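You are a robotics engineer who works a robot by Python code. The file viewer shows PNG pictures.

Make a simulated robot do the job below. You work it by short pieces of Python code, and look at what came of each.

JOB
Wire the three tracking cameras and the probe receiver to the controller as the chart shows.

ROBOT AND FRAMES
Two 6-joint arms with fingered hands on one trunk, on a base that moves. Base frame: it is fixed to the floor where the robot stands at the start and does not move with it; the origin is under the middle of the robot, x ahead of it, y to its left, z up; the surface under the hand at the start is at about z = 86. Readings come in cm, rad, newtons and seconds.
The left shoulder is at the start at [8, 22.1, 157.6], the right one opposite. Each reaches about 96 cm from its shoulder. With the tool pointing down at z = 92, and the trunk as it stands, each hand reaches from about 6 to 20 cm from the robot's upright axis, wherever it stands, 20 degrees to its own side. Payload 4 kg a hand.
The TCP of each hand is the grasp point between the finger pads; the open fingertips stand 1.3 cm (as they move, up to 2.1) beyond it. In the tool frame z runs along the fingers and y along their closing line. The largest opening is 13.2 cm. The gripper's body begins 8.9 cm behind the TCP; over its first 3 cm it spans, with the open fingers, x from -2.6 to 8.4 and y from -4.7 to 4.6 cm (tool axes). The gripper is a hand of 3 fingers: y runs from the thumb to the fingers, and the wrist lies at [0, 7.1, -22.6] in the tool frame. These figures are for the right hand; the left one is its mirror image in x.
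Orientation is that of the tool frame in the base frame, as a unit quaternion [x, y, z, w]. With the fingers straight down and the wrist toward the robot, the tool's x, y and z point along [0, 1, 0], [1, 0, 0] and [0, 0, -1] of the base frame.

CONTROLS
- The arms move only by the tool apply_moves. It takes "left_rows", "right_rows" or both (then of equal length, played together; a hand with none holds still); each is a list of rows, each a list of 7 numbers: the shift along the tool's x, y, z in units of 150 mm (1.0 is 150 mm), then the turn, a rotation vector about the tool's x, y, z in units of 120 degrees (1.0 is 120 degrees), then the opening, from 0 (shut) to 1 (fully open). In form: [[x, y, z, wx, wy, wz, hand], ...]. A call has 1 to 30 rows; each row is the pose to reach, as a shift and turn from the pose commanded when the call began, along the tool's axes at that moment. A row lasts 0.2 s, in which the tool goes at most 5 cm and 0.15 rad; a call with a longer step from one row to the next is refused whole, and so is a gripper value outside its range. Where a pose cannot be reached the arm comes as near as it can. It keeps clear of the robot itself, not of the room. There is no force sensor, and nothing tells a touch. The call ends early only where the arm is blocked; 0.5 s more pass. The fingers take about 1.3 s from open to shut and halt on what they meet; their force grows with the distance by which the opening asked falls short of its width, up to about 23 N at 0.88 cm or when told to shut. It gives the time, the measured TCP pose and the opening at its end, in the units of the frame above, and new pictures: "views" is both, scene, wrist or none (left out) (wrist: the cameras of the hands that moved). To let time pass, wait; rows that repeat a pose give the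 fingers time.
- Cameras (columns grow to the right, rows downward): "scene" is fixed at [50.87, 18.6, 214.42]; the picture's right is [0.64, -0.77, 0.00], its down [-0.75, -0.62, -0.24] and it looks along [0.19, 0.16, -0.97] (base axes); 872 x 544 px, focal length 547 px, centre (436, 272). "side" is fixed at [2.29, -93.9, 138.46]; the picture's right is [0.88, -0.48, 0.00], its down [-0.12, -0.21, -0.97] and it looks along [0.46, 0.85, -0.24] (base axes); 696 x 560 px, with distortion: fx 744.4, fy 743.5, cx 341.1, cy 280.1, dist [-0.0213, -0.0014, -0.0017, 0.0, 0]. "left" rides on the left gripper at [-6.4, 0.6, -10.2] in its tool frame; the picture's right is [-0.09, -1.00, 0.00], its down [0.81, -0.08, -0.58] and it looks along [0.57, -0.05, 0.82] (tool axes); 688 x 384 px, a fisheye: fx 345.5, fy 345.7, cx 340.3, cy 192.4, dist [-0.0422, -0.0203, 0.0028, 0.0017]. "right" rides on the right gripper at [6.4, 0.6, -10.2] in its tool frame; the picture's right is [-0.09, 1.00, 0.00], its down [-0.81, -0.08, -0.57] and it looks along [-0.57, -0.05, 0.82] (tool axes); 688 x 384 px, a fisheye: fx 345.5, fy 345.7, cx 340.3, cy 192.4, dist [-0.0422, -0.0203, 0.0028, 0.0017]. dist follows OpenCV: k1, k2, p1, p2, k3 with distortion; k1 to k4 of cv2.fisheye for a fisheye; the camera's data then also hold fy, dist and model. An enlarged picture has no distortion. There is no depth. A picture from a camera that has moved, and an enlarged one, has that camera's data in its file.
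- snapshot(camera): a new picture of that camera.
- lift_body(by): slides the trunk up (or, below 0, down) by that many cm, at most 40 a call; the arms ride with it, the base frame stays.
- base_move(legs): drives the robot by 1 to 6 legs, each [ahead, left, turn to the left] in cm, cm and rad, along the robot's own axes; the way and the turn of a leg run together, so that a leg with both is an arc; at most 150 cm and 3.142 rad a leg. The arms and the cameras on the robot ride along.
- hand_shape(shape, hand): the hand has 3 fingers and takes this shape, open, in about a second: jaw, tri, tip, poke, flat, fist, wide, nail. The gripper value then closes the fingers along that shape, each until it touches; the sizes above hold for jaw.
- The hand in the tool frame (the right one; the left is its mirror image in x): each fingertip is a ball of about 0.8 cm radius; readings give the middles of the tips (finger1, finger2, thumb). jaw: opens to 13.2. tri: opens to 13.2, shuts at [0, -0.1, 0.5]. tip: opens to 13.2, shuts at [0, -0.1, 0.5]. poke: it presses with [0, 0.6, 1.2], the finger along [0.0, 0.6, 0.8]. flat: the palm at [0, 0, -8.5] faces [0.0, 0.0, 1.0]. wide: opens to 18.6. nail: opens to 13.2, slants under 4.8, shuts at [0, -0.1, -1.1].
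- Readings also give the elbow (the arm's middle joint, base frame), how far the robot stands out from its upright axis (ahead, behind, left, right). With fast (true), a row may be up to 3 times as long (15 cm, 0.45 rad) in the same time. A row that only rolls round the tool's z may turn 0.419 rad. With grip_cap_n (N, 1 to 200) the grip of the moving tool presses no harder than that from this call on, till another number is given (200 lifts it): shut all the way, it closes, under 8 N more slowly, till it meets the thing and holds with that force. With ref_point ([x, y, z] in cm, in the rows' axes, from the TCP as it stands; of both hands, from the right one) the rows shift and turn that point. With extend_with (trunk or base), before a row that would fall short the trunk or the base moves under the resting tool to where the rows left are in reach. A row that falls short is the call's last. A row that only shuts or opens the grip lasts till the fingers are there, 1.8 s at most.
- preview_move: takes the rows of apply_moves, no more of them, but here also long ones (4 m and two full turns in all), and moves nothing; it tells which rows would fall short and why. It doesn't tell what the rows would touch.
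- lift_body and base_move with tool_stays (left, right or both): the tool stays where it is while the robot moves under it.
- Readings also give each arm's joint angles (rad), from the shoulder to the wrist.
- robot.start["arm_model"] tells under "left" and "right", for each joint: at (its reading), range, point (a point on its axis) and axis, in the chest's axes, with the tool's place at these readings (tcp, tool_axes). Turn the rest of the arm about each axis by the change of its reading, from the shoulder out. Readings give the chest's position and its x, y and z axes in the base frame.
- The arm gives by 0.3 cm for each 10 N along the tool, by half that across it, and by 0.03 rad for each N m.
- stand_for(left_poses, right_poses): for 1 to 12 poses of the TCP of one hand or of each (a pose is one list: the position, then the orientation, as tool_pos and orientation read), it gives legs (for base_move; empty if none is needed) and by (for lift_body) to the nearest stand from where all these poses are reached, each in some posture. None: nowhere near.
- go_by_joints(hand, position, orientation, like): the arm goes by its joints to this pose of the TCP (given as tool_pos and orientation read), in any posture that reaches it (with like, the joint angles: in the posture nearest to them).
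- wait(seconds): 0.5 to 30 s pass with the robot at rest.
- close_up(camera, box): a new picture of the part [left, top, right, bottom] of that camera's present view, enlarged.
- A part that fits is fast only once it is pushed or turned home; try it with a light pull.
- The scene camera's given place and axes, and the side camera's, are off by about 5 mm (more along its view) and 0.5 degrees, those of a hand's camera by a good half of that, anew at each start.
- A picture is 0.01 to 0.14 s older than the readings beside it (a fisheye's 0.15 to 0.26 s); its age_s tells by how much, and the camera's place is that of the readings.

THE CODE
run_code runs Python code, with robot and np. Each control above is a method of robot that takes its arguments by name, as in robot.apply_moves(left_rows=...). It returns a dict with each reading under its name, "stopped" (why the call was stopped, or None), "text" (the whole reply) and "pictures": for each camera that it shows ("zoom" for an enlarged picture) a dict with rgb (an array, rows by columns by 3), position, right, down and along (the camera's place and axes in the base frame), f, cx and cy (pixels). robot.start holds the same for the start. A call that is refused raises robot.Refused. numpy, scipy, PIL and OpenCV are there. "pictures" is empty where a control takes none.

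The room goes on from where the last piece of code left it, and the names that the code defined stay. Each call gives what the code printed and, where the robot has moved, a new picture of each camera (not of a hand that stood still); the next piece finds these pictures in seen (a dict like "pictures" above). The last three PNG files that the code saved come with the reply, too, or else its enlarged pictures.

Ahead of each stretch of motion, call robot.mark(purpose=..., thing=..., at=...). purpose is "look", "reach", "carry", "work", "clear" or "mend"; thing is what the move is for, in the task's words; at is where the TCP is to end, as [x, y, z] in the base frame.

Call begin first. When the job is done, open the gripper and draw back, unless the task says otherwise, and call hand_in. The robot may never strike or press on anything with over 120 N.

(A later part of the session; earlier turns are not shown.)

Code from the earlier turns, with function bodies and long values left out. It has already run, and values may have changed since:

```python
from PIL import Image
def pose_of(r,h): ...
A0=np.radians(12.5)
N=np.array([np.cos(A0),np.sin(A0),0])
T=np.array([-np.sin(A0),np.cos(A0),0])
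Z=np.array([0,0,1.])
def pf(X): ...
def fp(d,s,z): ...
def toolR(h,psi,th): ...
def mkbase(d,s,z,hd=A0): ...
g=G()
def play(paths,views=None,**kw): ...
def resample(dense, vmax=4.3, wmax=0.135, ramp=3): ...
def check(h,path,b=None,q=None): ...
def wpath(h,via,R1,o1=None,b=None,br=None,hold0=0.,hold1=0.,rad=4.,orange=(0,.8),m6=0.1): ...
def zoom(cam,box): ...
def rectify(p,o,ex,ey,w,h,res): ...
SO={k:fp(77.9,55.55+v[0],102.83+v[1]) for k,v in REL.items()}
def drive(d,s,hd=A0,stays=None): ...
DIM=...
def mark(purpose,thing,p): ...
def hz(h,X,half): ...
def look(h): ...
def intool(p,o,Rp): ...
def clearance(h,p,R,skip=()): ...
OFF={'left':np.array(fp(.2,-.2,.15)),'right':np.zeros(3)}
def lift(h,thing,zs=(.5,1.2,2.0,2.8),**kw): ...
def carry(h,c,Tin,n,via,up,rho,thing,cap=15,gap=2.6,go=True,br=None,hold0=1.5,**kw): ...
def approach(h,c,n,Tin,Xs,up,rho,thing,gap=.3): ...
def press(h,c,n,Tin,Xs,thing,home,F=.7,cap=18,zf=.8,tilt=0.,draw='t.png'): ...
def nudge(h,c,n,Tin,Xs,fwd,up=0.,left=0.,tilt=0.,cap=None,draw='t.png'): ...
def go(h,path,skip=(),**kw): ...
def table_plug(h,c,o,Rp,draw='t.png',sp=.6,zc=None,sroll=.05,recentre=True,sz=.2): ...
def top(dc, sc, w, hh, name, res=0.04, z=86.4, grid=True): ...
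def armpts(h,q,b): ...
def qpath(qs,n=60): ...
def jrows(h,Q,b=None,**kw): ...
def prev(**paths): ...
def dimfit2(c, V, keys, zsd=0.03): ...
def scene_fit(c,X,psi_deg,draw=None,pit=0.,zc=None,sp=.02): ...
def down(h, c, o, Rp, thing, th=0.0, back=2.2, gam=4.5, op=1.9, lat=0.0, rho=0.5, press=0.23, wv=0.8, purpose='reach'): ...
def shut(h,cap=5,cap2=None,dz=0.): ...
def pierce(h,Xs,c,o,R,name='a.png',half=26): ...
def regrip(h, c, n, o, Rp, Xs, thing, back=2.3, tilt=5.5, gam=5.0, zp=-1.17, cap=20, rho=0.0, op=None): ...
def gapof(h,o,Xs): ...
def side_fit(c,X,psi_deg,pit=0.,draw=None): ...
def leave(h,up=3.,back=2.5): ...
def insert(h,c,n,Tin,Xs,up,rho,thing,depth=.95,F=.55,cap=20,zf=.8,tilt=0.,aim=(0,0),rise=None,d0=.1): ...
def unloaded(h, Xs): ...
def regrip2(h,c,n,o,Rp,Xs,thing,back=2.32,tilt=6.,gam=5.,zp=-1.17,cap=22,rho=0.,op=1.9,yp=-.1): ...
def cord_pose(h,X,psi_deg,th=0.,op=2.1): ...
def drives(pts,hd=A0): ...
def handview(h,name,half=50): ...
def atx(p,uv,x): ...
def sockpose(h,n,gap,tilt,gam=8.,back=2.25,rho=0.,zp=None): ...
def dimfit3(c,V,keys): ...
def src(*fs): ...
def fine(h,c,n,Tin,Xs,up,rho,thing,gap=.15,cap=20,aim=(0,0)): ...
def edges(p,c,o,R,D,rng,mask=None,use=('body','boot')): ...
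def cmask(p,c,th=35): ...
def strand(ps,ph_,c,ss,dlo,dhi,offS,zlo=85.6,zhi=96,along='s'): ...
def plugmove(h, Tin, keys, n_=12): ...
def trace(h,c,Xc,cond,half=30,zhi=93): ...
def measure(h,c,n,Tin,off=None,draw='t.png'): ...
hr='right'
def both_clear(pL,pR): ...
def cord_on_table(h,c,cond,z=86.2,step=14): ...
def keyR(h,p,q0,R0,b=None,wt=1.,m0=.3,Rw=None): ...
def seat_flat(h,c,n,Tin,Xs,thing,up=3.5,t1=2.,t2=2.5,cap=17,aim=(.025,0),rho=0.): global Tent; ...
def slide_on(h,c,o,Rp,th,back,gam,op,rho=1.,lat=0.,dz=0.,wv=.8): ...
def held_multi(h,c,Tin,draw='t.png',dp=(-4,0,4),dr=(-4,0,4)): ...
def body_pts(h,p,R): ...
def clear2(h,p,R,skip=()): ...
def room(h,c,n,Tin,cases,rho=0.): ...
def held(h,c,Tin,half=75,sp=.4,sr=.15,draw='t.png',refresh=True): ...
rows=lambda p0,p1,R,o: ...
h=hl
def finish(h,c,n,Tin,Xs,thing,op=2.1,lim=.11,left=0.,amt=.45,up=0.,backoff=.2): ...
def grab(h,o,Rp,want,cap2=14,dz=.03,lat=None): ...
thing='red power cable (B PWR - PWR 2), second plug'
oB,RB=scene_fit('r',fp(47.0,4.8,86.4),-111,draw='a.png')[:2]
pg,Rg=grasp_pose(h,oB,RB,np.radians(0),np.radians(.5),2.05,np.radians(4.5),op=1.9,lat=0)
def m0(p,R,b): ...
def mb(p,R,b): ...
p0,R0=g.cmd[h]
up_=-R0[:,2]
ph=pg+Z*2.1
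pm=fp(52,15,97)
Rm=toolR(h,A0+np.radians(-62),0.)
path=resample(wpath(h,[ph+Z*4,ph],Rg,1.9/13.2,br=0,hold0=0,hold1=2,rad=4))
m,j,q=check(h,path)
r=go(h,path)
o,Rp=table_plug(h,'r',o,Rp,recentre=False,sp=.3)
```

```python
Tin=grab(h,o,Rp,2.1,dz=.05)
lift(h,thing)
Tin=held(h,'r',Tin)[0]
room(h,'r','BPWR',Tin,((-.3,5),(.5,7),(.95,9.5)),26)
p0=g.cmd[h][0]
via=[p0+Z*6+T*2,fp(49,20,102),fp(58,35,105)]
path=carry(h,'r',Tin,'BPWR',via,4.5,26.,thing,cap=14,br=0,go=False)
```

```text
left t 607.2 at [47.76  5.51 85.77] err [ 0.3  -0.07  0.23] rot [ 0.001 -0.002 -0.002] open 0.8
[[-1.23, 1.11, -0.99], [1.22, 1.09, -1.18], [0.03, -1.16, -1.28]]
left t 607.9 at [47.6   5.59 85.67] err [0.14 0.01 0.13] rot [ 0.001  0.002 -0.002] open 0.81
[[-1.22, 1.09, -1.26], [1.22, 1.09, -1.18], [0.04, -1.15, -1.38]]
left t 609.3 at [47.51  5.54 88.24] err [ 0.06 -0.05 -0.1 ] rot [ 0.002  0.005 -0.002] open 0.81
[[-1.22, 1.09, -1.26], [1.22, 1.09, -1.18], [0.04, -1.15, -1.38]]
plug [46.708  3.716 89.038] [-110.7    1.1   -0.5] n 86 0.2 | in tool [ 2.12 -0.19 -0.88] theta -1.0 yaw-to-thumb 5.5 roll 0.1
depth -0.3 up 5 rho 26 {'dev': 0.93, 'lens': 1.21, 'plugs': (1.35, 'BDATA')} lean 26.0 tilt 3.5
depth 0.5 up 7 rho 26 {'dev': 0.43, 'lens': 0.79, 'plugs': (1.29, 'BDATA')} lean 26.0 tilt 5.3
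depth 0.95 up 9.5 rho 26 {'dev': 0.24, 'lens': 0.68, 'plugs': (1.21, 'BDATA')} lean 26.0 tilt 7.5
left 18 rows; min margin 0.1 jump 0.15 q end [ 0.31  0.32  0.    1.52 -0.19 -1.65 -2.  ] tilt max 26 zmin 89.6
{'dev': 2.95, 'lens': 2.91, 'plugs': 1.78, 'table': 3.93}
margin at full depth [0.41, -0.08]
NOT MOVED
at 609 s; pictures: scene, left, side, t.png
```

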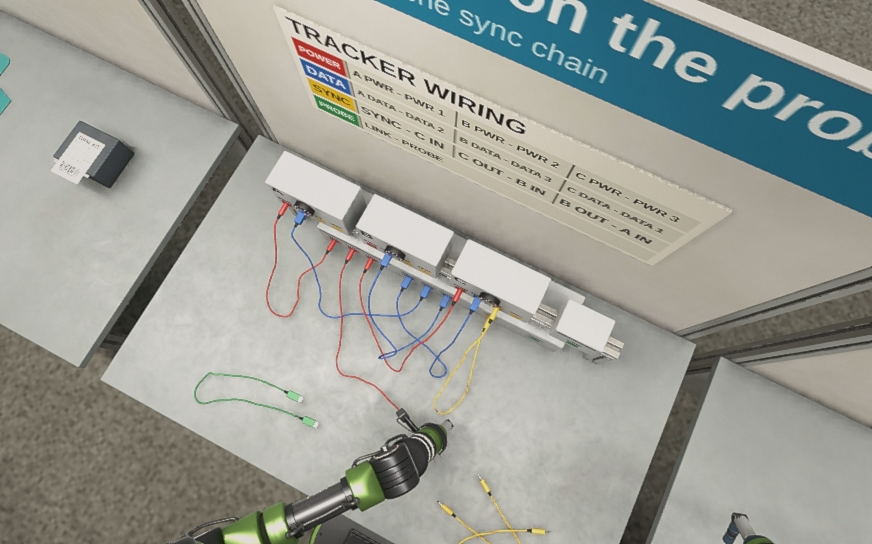

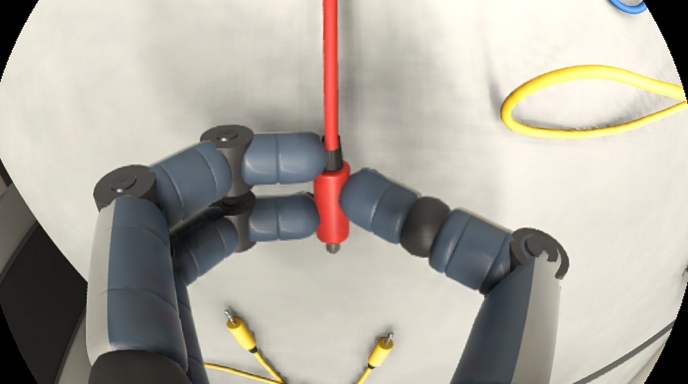

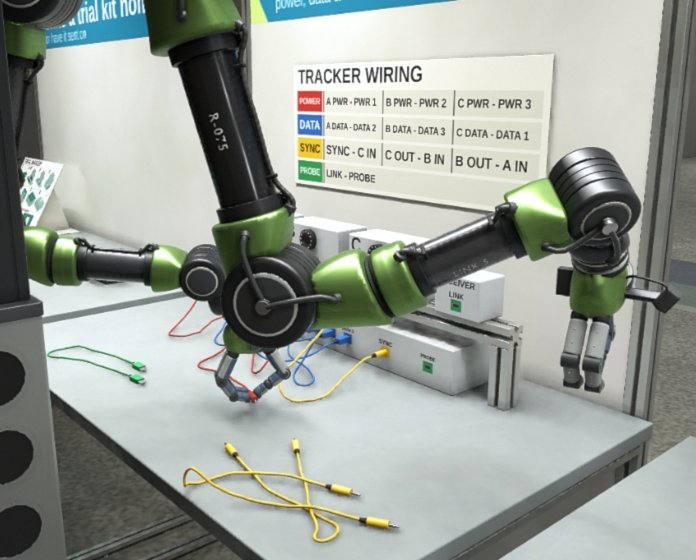

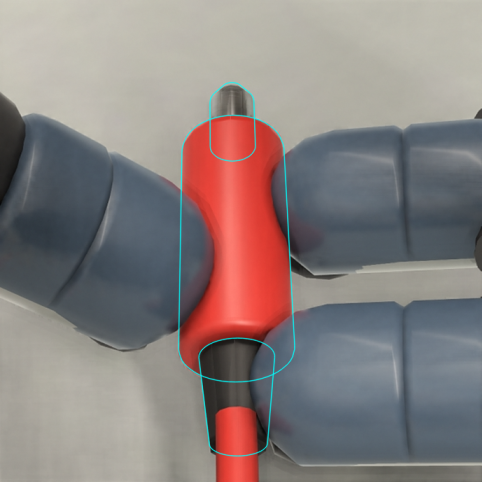

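```python
g.bias,g.bsd=.01,.006;g.useplugged=False
carry(h,'r',Tin,'BPWR',via,4.5,26.,thing,cap=14,br=0)
Tin,Xs,o,R=measure(h,'r','BPWR',Tin,OFF[h])
```

```text
left 18 rows; min margin 0.1 jump 0.15 q end [ 0.31  0.32  0.    1.52 -0.19 -1.65 -2.  ] tilt max 26 zmin 89.6
{'dev': 2.95, 'lens': 2.91, 'plugs': 1.78, 'table': 3.93}
margin at full depth [0.41, -0.08]
left t 613.4 at [ 72.43  34.05 102.03] err [-0.1   0.06  0.05] rot [-0.005  0.002 -0.005] open 0.76
[[-1.22, 1.09, -1.26], [1.22, 1.09, -1.18], [0.04, -1.15, -1.38]]
plug [ 74.463  34.496 103.007] [ -0.2   4.6 -26.2] n 87 0.25 | in tool [ 2.1  -0.19 -0.9 ] theta -1.1 yaw-to-thumb 5.4 roll 0.1
socket BPWR [ 78.336  34.452 103.078] off [ 0.436 -0.098  0.248] rot [ 0.002 -0.005 -0.   ] bias 0.009 [('BPWR', 56), ('AIN', 56)] med 0.09 [0.018 0.003 0.01 ]
socket - tip (ahead,left,up) [ 2.976 -0.041 -0.   ]
at 613 s; pictures: scene, left, side, t.png
```

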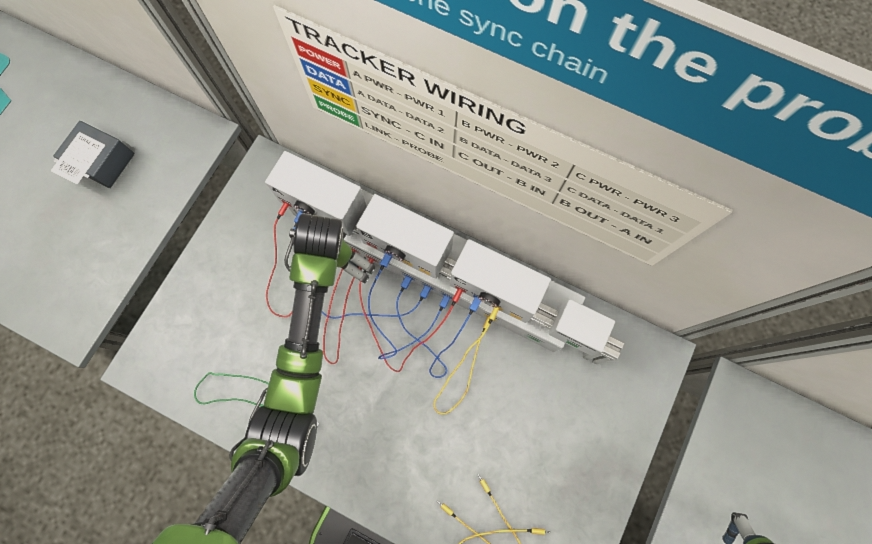

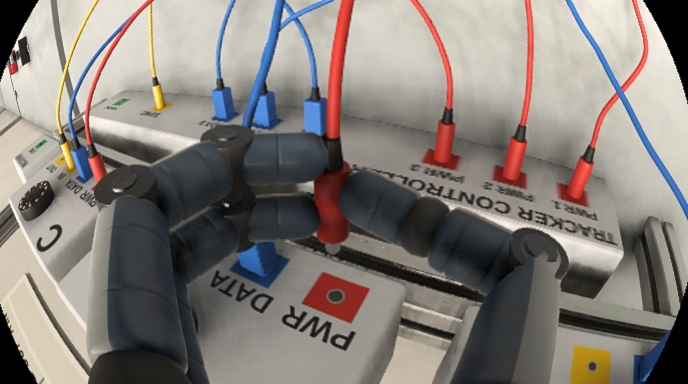

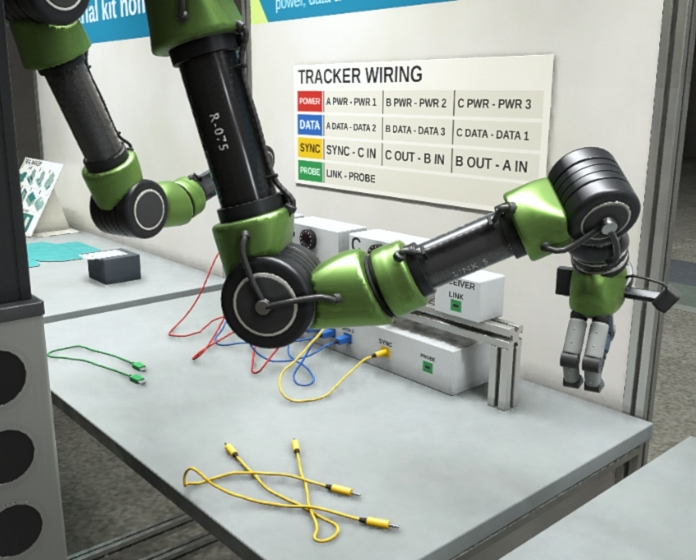

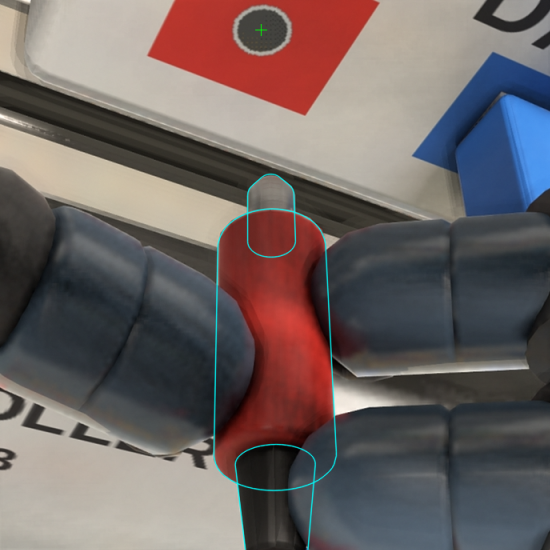

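```python
g.bias,g.bsd=.01,.004
Tin,Xs,o,R=approach(h,'r','BPWR',Tin,Xs,5.5,26.,thing,gap=.35)
pierce(h,Xs,'r',o,R)
```

```text
left t 614.5 at [ 75.2   34.31 101.81] err [ 0.03  0.36 -0.12] rot [-0.002  0.007 -0.002] open 0.76
plug [ 77.234  34.666 102.822] [  0.    4.8 -25.6] n 82 0.24 | in tool [ 2.1  -0.2  -0.89] theta -0.7 yaw-to-thumb 5.5 roll 0.1
socket BPWR [ 78.498  34.549 102.974] off [ 0.598 -0.001  0.144] rot [ 0.003 -0.003 -0.001] bias 0.010 [('BPWR', 43), ('AOUT', 10), ('AIN', 56)] med 0.10 [0.018 0.004 0.012]
socket - tip (ahead,left,up) [ 0.367 -0.118  0.077]
at 615 s; pictures: scene, left, side, t.png, a.png
```

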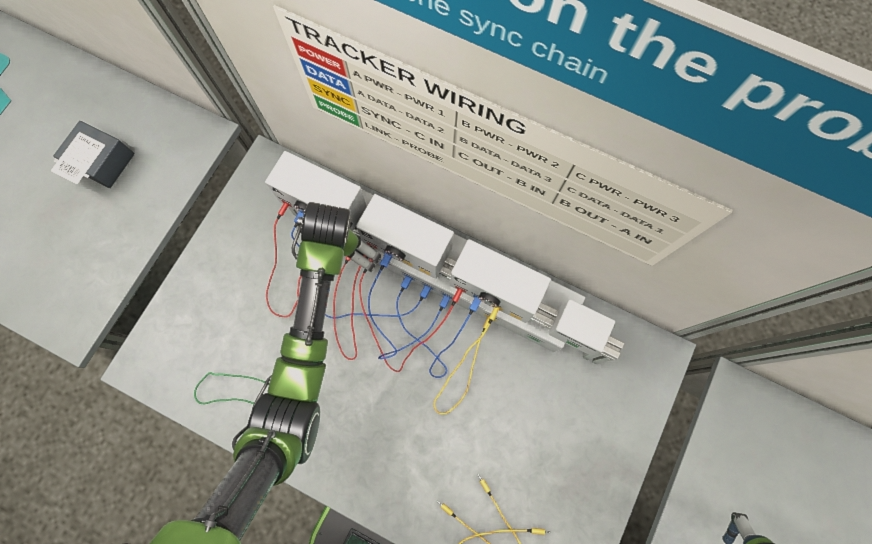

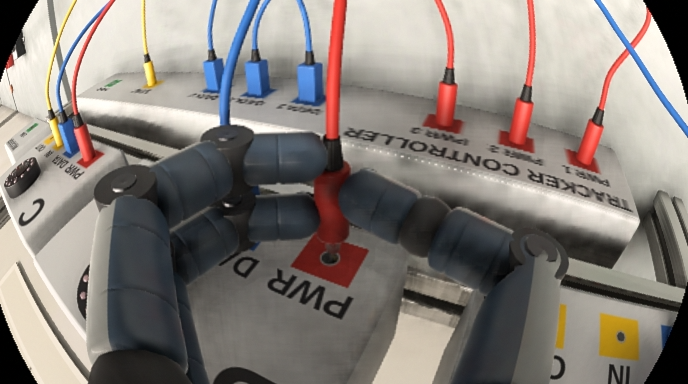

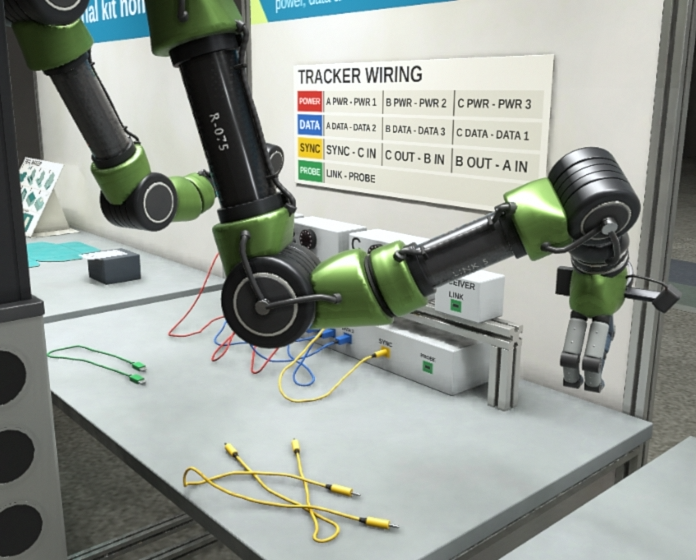

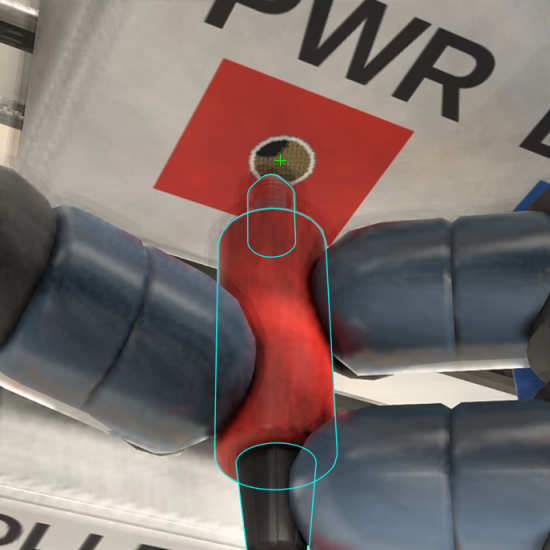

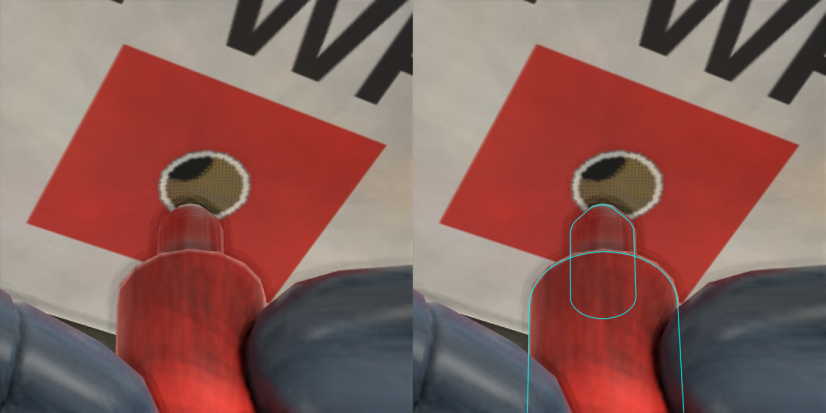

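```python
Tent=Tin
Tin,Xs,o,R=insert(h,'r','BPWR',Tin,Xs,5.5,26.,thing,depth=.7,F=.5,cap=16,tilt=1.5)
gp=gapof(h,o,Xs);e=pf(Xs-o-R[:,0]*.9);print(e)
if gp<.6 and abs(e[1])<.08 and abs(e[2])<.12:
    Tin,Xs,o,R=press(h,'r','BPWR',Tin,Xs,thing,1.0,F=.7,cap=21,tilt=2.5)
    gapof(h,o,Xs);g.tips=g.r[h+'_fingertips'];print(clearance(h,pose_of(g.r,h)[0]-(g.Xc-SO['BPWR']),pose_of(g.r,h)[1]));g.tips=None
pierce(h,Xs,'r',o,R)
```

```text
left t 616.4 at [ 75.94  33.9  101.94] err [-0.62  0.06 -0.32] rot [-0.003  0.003  0.002] open 0.64
[[-1.18, 1.11, -1.07], [1.26, 1.0, -1.11], [-0.03, -0.89, -1.54]]
plug [ 77.669  34.438 102.973] [  2.7   7.1 -26.3] n 74 0.24 | in tool [ 1.95 -0.23 -0.82] theta -2.4 yaw-to-thumb 7.6 roll 0.1
socket BPWR [ 78.146  34.467 103.035] off [ 0.246 -0.083  0.205] rot [ 0.001 -0.    -0.001] bias 0.009 [('BPWR', 25), ('AOUT', 24), ('BOUT', 16), ('AIN', 56)] med 0.08 [0.007 0.004 0.006]
socket - tip (ahead,left,up) [-0.416 -0.013 -0.049]
gap on the axis 0.552
gap on the axis 0.552
[-0.416 -0.013 -0.049]
left t 617.8 at [ 76.35  34.02 102.08] err [-0.62  0.17 -0.27] rot [-0.002  0.005  0.002] open 0.55
[[-1.22, 1.07, -1.06], [1.26, 1.0, -1.11], [-0.03, -0.89, -1.54]]
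plug [ 78.139  34.406 102.975] [  2.4   5.7 -26.3] n 75 0.28 | in tool [ 1.89 -0.24 -0.7 ] theta 1.1 yaw-to-thumb 8.8 roll 0.1
socket BPWR [ 78.15   34.413 102.978] off [ 0.25  -0.137  0.148] rot [-0.002 -0.002  0.   ] bias 0.008 [('BPWR', 17), ('AOUT', 25), ('BOUT', 37), ('AIN', 56)] med 0.11 [0.005 0.005 0.006]
socket - tip (ahead,left,up) [-0.883 -0.031 -0.087]
gap on the axis 0.015
{'dev': 0.36, 'lens': 0.91, 'plugs': 1.65, 'table': 16.05}
at 618 s; pictures: scene, left, side, t.png, a.png
```

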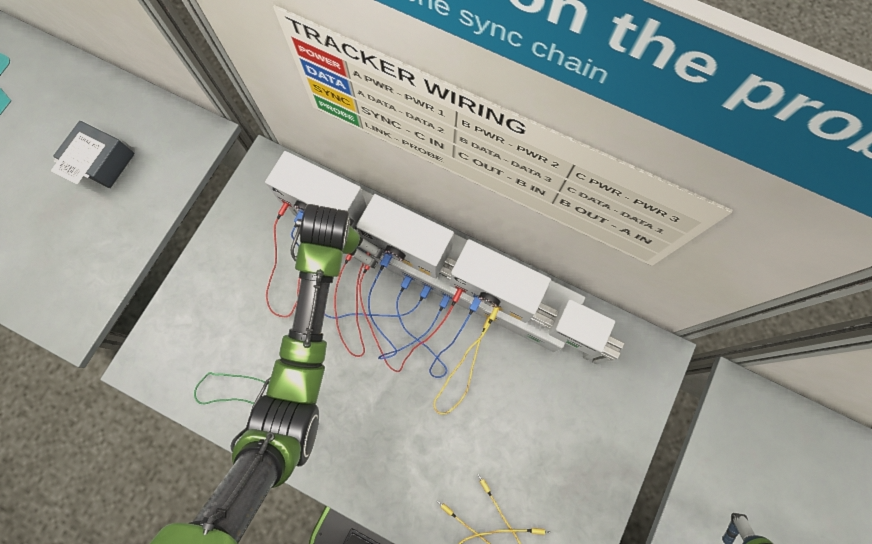

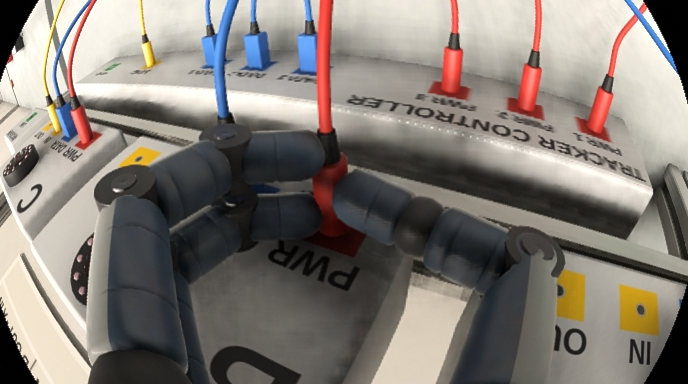

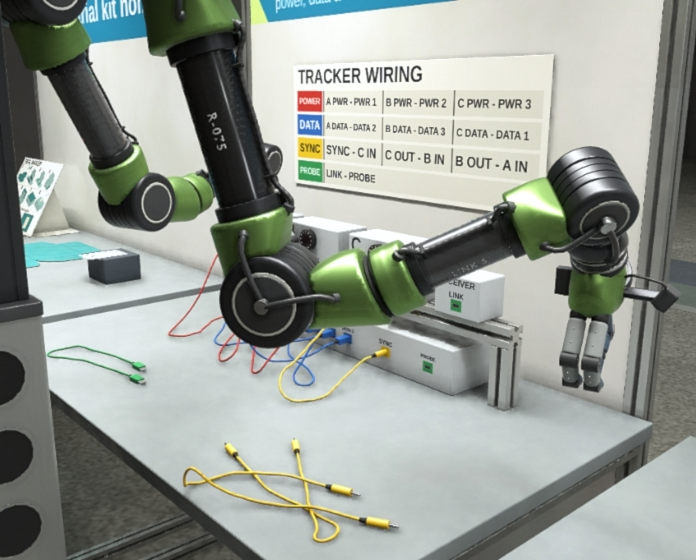

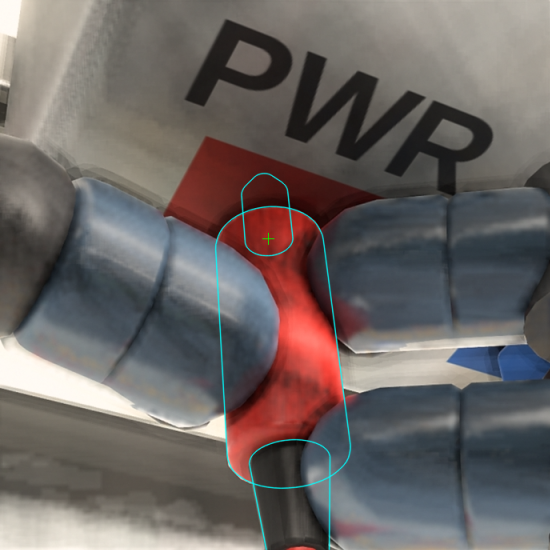

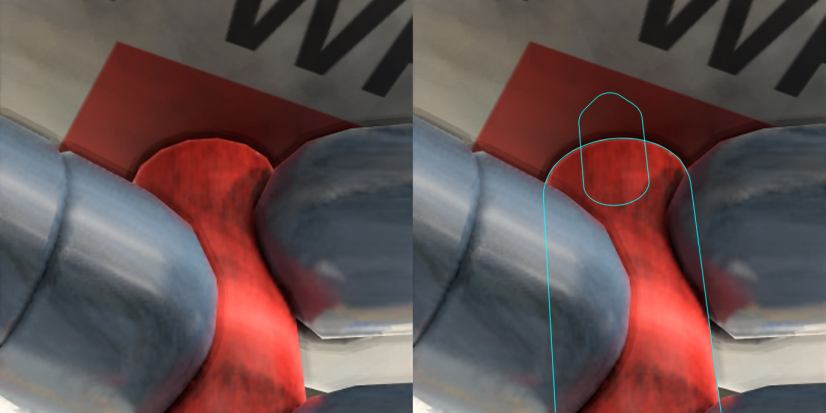

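```python
Tin,Xs,o,R=nudge(h,'r','BPWR',Tin,Xs,.25,up=.08,left=.08,cap=21)
gapof(h,o,Xs);print(g.r[h+'_fingertips'])
pierce(h,Xs,'r',o,R)
```

```text
left t 618.8 at [ 76.43  34.09 102.37] err [-0.79  0.16 -0.06] rot [-0.004  0.007  0.001] open 0.56
[[-1.17, 1.19, -1.11], [1.26, 1.0, -1.11], [-0.03, -0.89, -1.54]]
plug [ 78.283  34.377 102.897] [  1.9   4.6 -26.4] n 76 0.27 | in tool [ 1.87 -0.24 -0.66] theta 2.4 yaw-to-thumb 9.0 roll 0.1
socket BPWR [ 78.285  34.385 102.898] off [ 0.385 -0.165  0.068] rot [-0.    -0.002 -0.002] bias 0.008 [('BPWR', 15), ('AOUT', 25), ('BOUT', 38), ('AIN', 56)] med 0.09 [0.005 0.005 0.006]
socket - tip (ahead,left,up) [-0.894 -0.022 -0.072]
gap on the axis 0.003
[[-1.17, 1.19, -1.11], [1.26, 1.0, -1.11], [-0.03, -0.89, -1.54]]
at 619 s; pictures: scene, side, t.png, a.png
```

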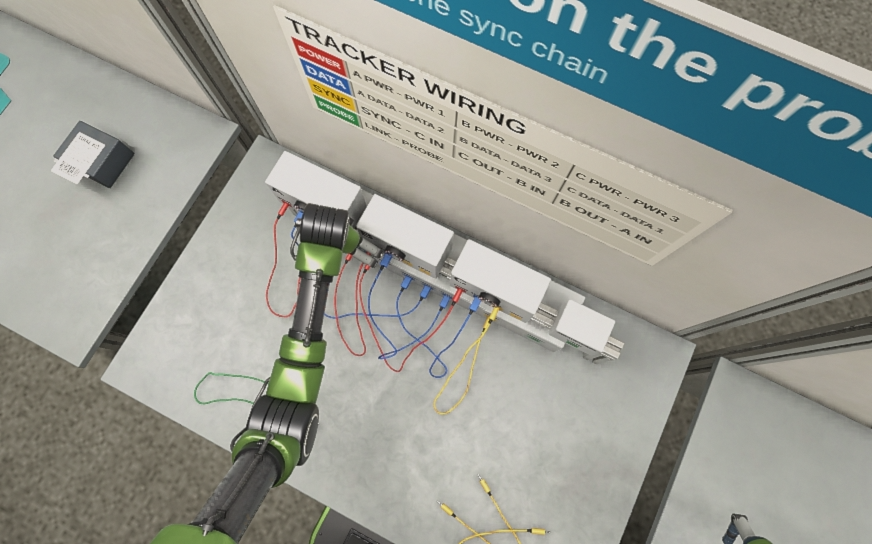

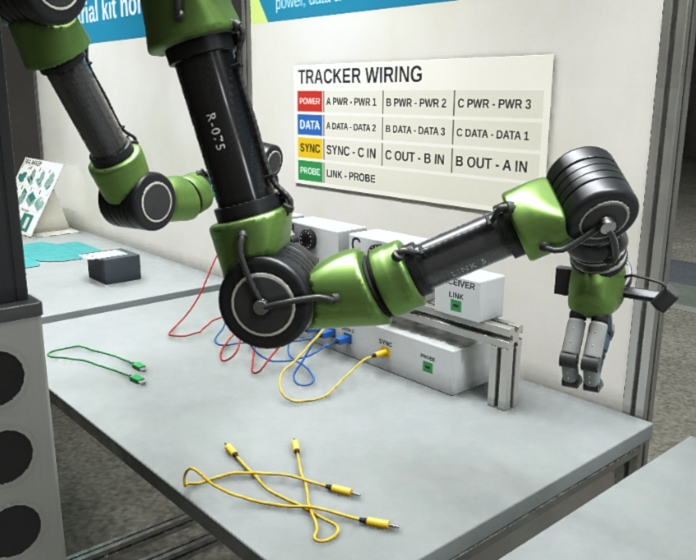

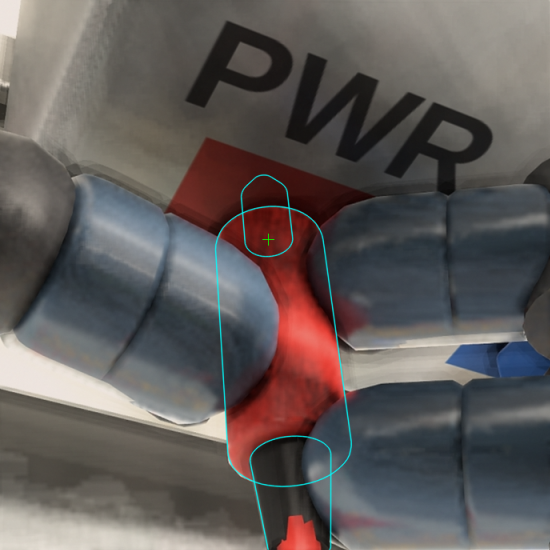

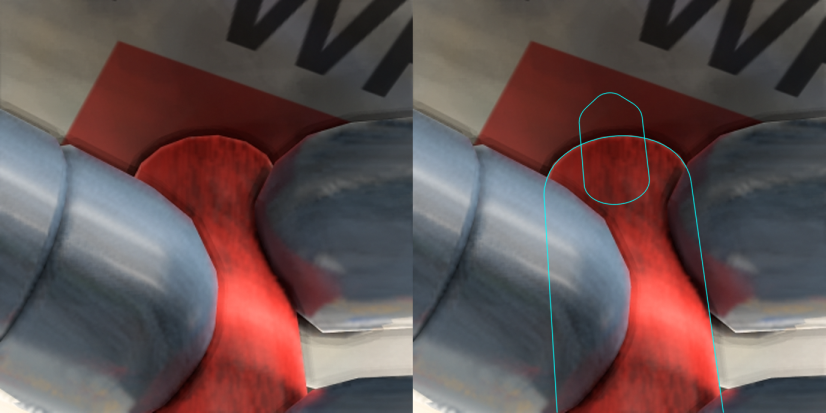

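```python
Tin,Xs,o,R=finish(h,'r','BPWR',Tin,Xs,thing,op=1.75,lim=.08,amt=.5,backoff=.3)
pierce(h,Xs,'r',o,R)
```

```text
left t 619.8 at [ 76.37  34.09 101.95] err [-0.    0.28  0.12] rot [-0.001 -0.001  0.003] open 0.6
plug [ 78.182  34.35  102.92 ] [  1.9   5.8 -26.3] n 73 0.31 | in tool [ 1.92 -0.21 -0.74] theta 1.6 yaw-to-thumb 8.4 roll 0.1
socket BPWR [ 78.197  34.346 102.926] off [ 0.297 -0.204  0.096] rot [ 0.    -0.     0.001] bias 0.009 [('BPWR', 17), ('AOUT', 25), ('BOUT', 36), ('AIN', 56)] med 0.10 [0.005 0.004 0.005]
socket - tip (ahead,left,up) [-0.88  -0.034 -0.084]
gap on the axis 0.023
left t 621.0 at [ 76.35  34.03 101.83] err [ 0.05  0.21 -0.17] rot [-0.004  0.003  0.002] open 1.9
plug [ 78.031  34.67  102.991] [  1.6   5.8 -26.2] n 166 0.25 | in tool [ 1.93 -0.23 -0.99] theta 1.5 yaw-to-thumb 8.2 roll 0.1
socket BPWR [ 78.027  34.683 103.011] off [0.127 0.133 0.181] rot [-0.    -0.002  0.001] bias 0.011 [('BPWR', 46), ('AOUT', 19), ('BOUT', 22), ('AIN', 56)] med 0.12 [0.005 0.002 0.005]
socket - tip (ahead,left,up) [-0.898 -0.013 -0.071]
gap on the axis 0.024
['PWR1', 'APWR', 'SYNC', 'CIN', 'DATA1', 'CDATA', 'DATA2', 'ADATA', 'DATA3', 'BDATA', 'PWR3', 'CPWR', 'PWR2', 'BPWR']
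at 621 s; pictures: scene, left, side, t.png, a.png
```

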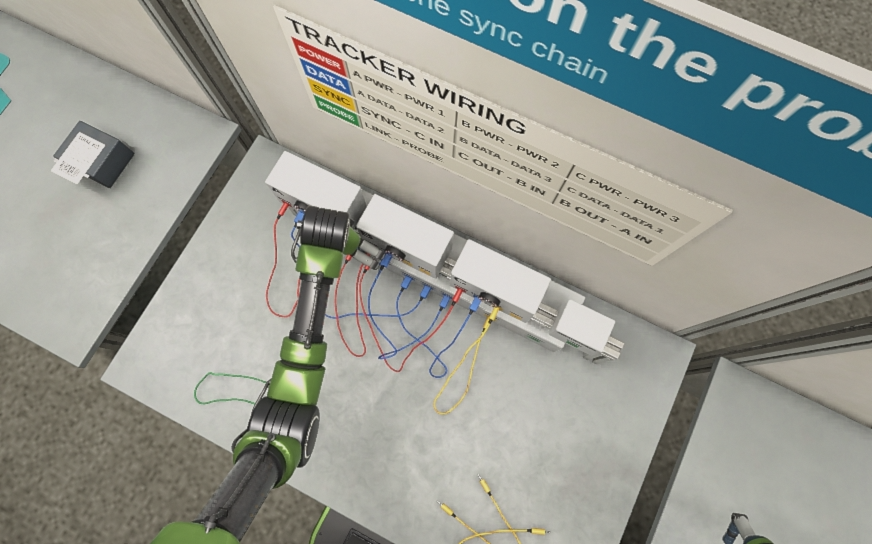

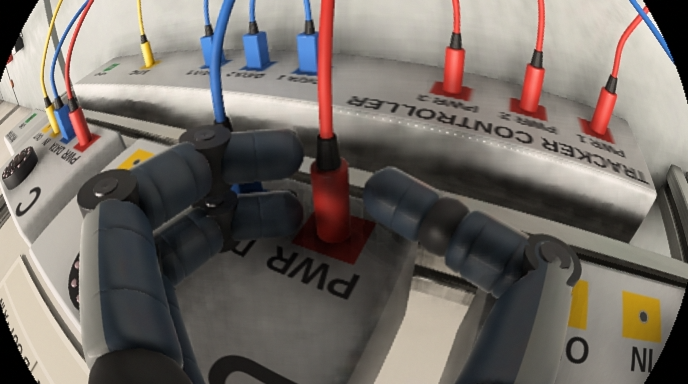

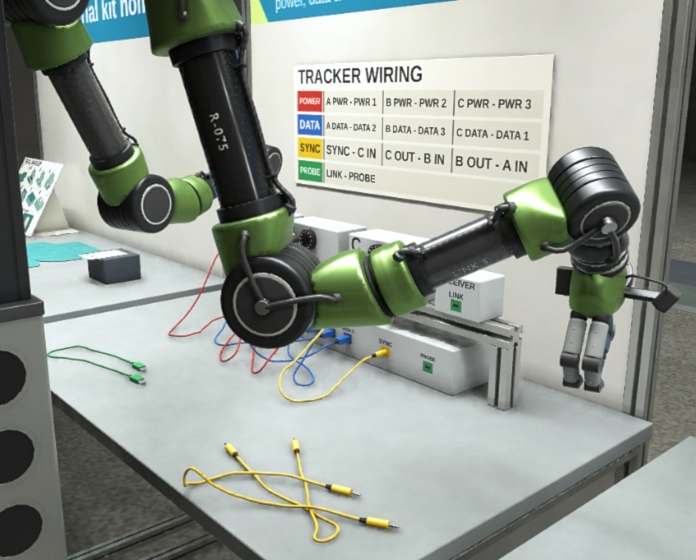

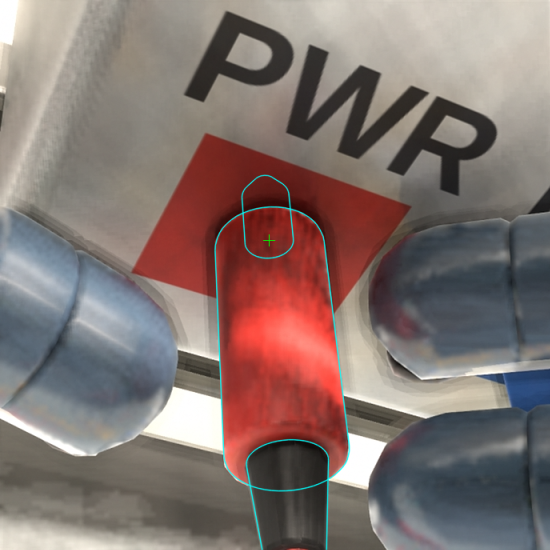

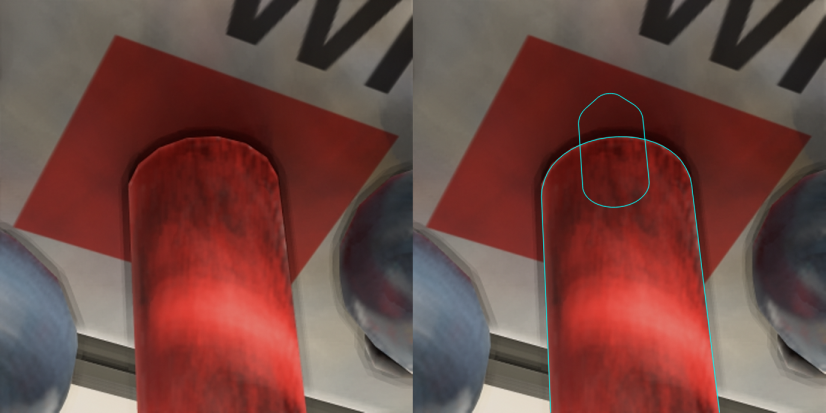

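```python
def retake(h,c,n,o,Rp,Xs,thing,back=2.3,zp=-1.0,yp=-.2,cap=21,op=None):
    p0,R0=g.cmd[h];Tn=intool(g.last[h],o,Rp);t,Rt=g.last[h]['_tool']
    # shift the tool so that the plug's axis runs through the pinch
    x,y,z=Tn[0];ax=Tn[1][:,0];y0=y-ax[1]/ax[0]*x;z0=z-ax[2]/ax[0]*x
    dp=Rt@np.array([x-back,y0-0.02,z0-zp]);p1=p0+dp;print('shift',pf(dp).round(2))
    mark('work',thing,p1);play({h:[(p1,R0,g.op[h]),(p1,R0,0.)]},grip_cap_n=cap);print(g.r[h+'_fingertips'])
    Tn=(Tn[0]-Rt.T@dp,Tn[1]);out=measure(h,c,n,Tn,Xs-SO[n]);gp=gapof(h,out[2],out[1]);g.free=p1.copy(),DIM[c]['pl']-gp
    return out
Tin,Xs,o,R=retake(h,'r','BPWR',o,R,Xs,thing,back=2.22,zp=-1.0)
Tent=Tin
Tin,Xs,o,R=press(h,'r','BPWR',Tin,Xs,thing,1.05,F=.7,cap=21,tilt=0.);gapof(h,o,Xs)
```

```text
shift [-0.3   0.02 -0.01]
left t 622.4 at [ 76.05  34.05 101.88] err [ 0.05  0.2  -0.11] rot [-0.005  0.004  0.004] open 0.63
[[-1.26, 0.91, -1.06], [1.24, 1.01, -1.06], [-0.01, -1.13, -1.34]]
plug [ 78.213  34.38  102.997] [  0.3   5.4 -26.1] n 83 0.35 | in tool [ 2.29 -0.32 -0.87] theta 2.4 yaw-to-thumb 7.4 roll 0.1
socket BPWR [ 78.227  34.381 103.005] off [ 0.327 -0.169  0.175] rot [-0.001 -0.    -0.002] bias 0.010 [('BPWR', 26), ('AOUT', 23), ('BOUT', 21), ('AIN', 56)] med 0.11 [0.007 0.004 0.006]
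socket - tip (ahead,left,up) [-0.882 -0.004 -0.076]
gap on the axis 0.025
left t 623.8 at [ 76.16  34.04 101.98] err [-0.42  0.18 -0.31] rot [-0.004  0.007  0.001] open 0.63
[[-1.26, 0.91, -1.06], [1.24, 1.01, -1.06], [0.01, -1.1, -1.37]]
plug [ 78.189  34.433 103.081] [ -1.3   3.6 -26.1] n 84 0.31 | in tool [ 2.21 -0.27 -0.81] theta 4.5 yaw-to-thumb 6.5 roll 0.0
socket BPWR [ 78.181  34.419 103.076] off [ 0.281 -0.131  0.246] rot [ 0.    -0.001 -0.001] bias 0.009 [('BPWR', 25), ('AOUT', 23), ('BOUT', 26), ('AIN', 56)] med 0.09 [0.006 0.004 0.006]
socket - tip (ahead,left,up) [-0.905  0.006 -0.062]
gap on the axis -0.014
at 624 s; pictures: scene, left, side, t.png
```

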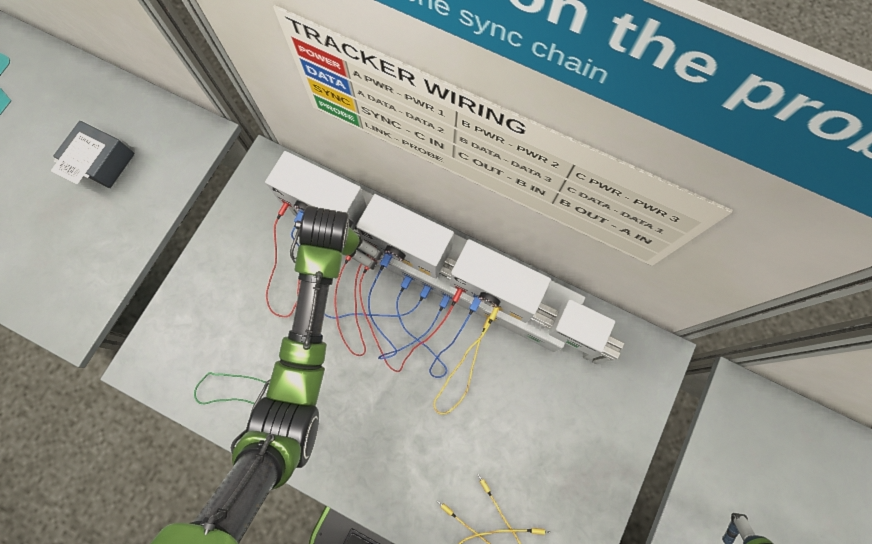

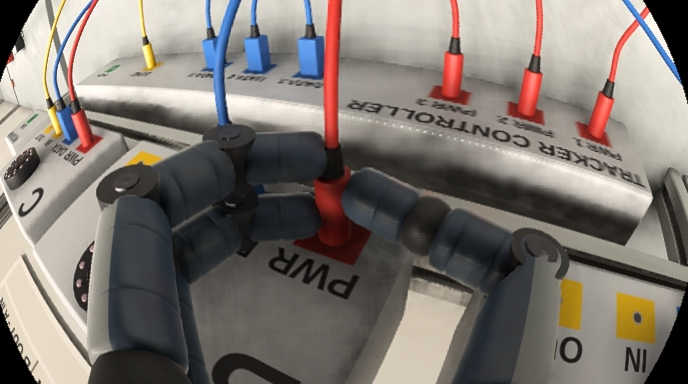

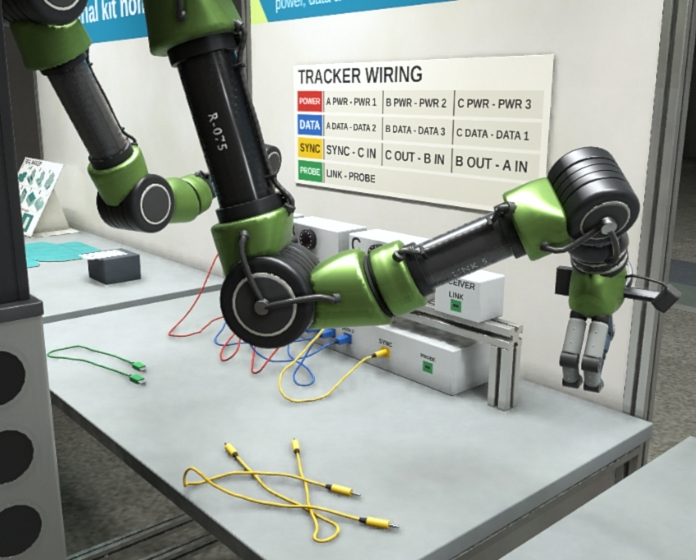

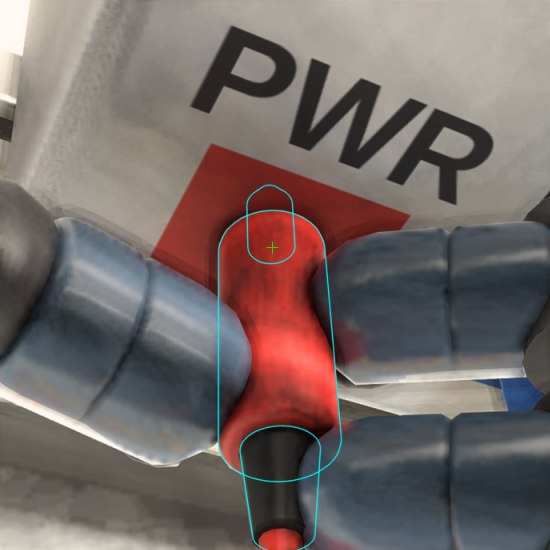

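```python
Tin,Xs,o,R=finish(h,'r','BPWR',Tin,Xs,thing,op=1.75,lim=.08,amt=.55,backoff=.15)
top(45,-12,66,46,'top.png',res=0.055)
```

```text
left t 624.7 at [ 76.11  33.97 101.75] err [ 0.32  0.15 -0.01] rot [-0.003  0.001  0.002] open 0.67
plug [ 78.136  34.499 102.827] [ -0.5   4.3 -26. ] n 85 0.3 | in tool [ 2.24 -0.29 -0.88] theta 3.9 yaw-to-thumb 7.0 roll 0.1
socket BPWR [ 78.14   34.487 102.815] off [ 0.24  -0.063 -0.015] rot [-0.001 -0.    -0.001] bias 0.009 [('BPWR', 25), ('AOUT', 23), ('BOUT', 23), ('AIN', 56)] med 0.10 [0.006 0.004 0.006]
socket - tip (ahead,left,up) [-0.894 -0.003 -0.079]
gap on the axis -0.012
left t 626.0 at [ 76.04  34.13 101.79] err [ 0.14  0.29 -0.16] rot [-0.002  0.003  0.   ] open 1.75
plug [ 78.225  34.425 102.969] [  0.1   5.4 -26.1] n 162 0.25 | in tool [ 2.37 -0.22 -0.92] theta 2.6 yaw-to-thumb 7.1 roll -0.0
socket BPWR [ 78.205  34.427 102.988] off [ 0.305 -0.123  0.158] rot [ 0.002 -0.003  0.   ] bias 0.010 [('BPWR', 46), ('AOUT', 17), ('BOUT', 12), ('AIN', 56)] med 0.09 [0.006 0.002 0.005]
socket - tip (ahead,left,up) [-0.917  0.001 -0.066]
gap on the axis 0.006
['PWR1', 'APWR', 'SYNC', 'CIN', 'DATA1', 'CDATA', 'DATA2', 'ADATA', 'DATA3', 'BDATA', 'PWR3', 'CPWR', 'PWR2', 'BPWR']
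at 626 s; pictures: scene, left, side, t.png, top.png
```

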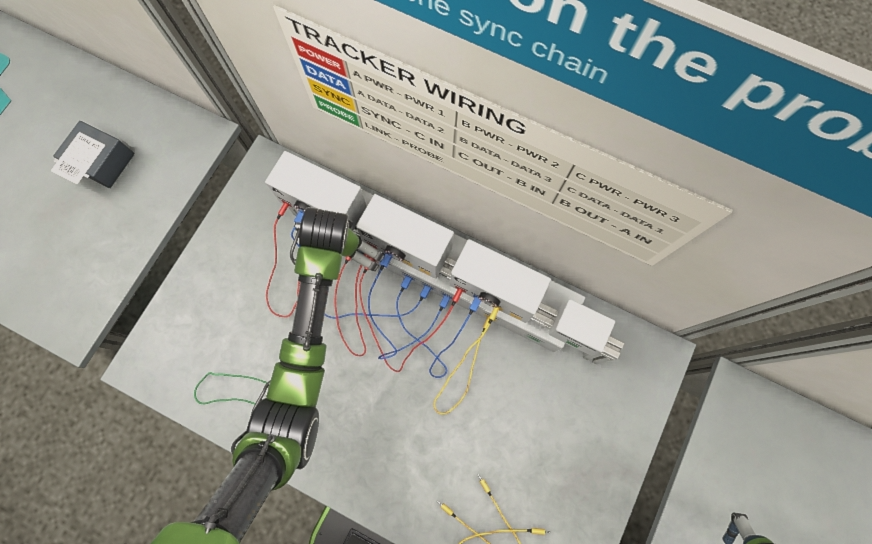

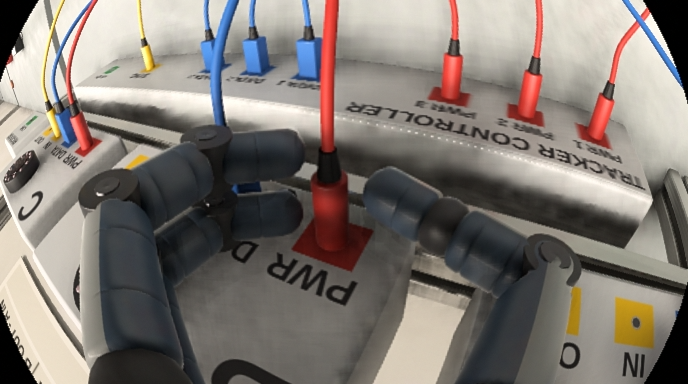

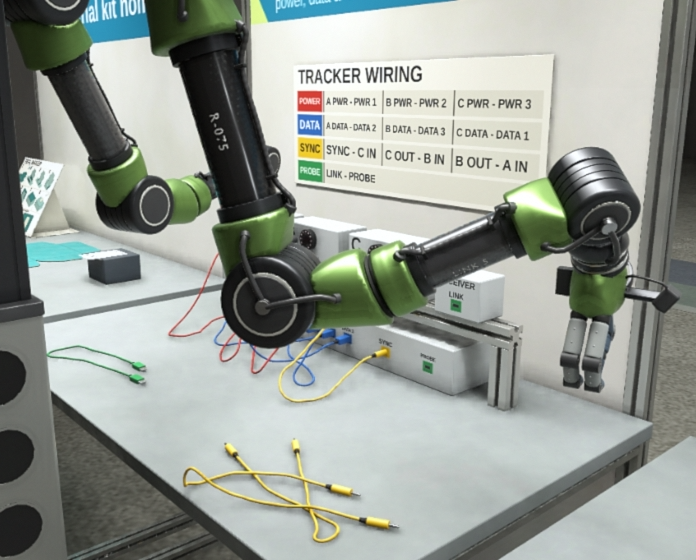

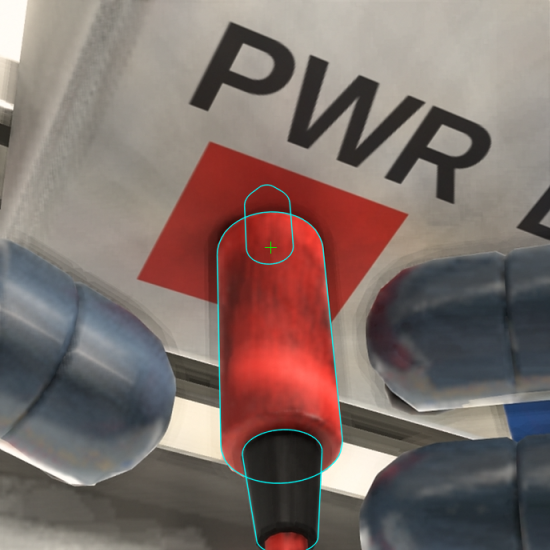

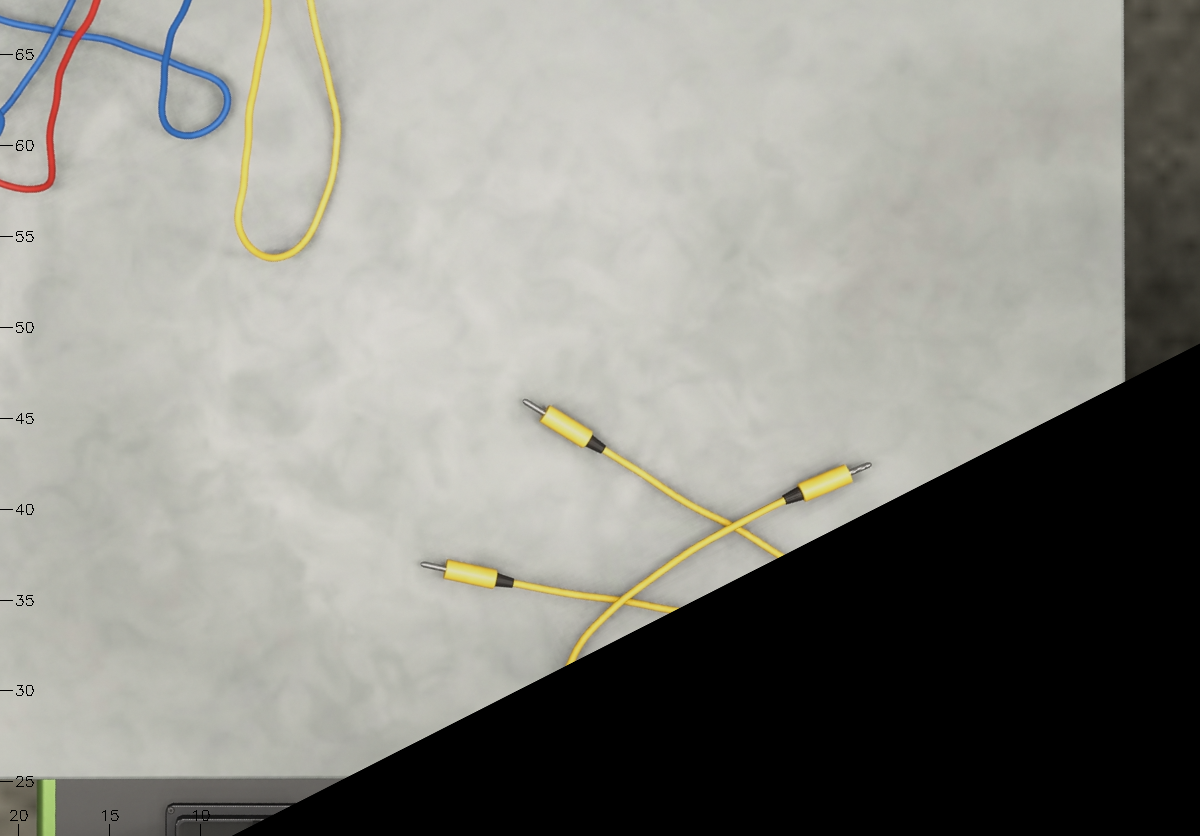

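```python
p=zoom('side',[160,410,420,560])
Image.fromarray(p['rgb']).save('a.png')
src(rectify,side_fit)
look(hr)
im=g.last[hr]['rgb'];print(im.shape)
pz=hz(hr,fp(34,-21,86.3),90);Image.fromarray(pz['rgb']).save('t.png')
```

```text
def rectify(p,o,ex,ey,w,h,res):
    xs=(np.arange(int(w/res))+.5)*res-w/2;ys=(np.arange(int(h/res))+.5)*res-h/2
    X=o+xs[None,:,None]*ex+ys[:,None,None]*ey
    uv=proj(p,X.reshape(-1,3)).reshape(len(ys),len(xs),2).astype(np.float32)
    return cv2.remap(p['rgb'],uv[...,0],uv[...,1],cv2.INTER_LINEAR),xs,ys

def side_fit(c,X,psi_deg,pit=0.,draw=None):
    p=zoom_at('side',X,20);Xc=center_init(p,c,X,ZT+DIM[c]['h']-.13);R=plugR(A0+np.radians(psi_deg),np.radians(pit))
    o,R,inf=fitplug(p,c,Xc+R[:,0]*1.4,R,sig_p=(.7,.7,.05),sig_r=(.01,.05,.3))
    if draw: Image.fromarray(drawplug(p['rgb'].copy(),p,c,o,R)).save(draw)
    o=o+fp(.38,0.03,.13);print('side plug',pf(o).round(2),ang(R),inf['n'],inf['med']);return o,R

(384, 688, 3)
at 626 s; pictures: a.png, t.png
```

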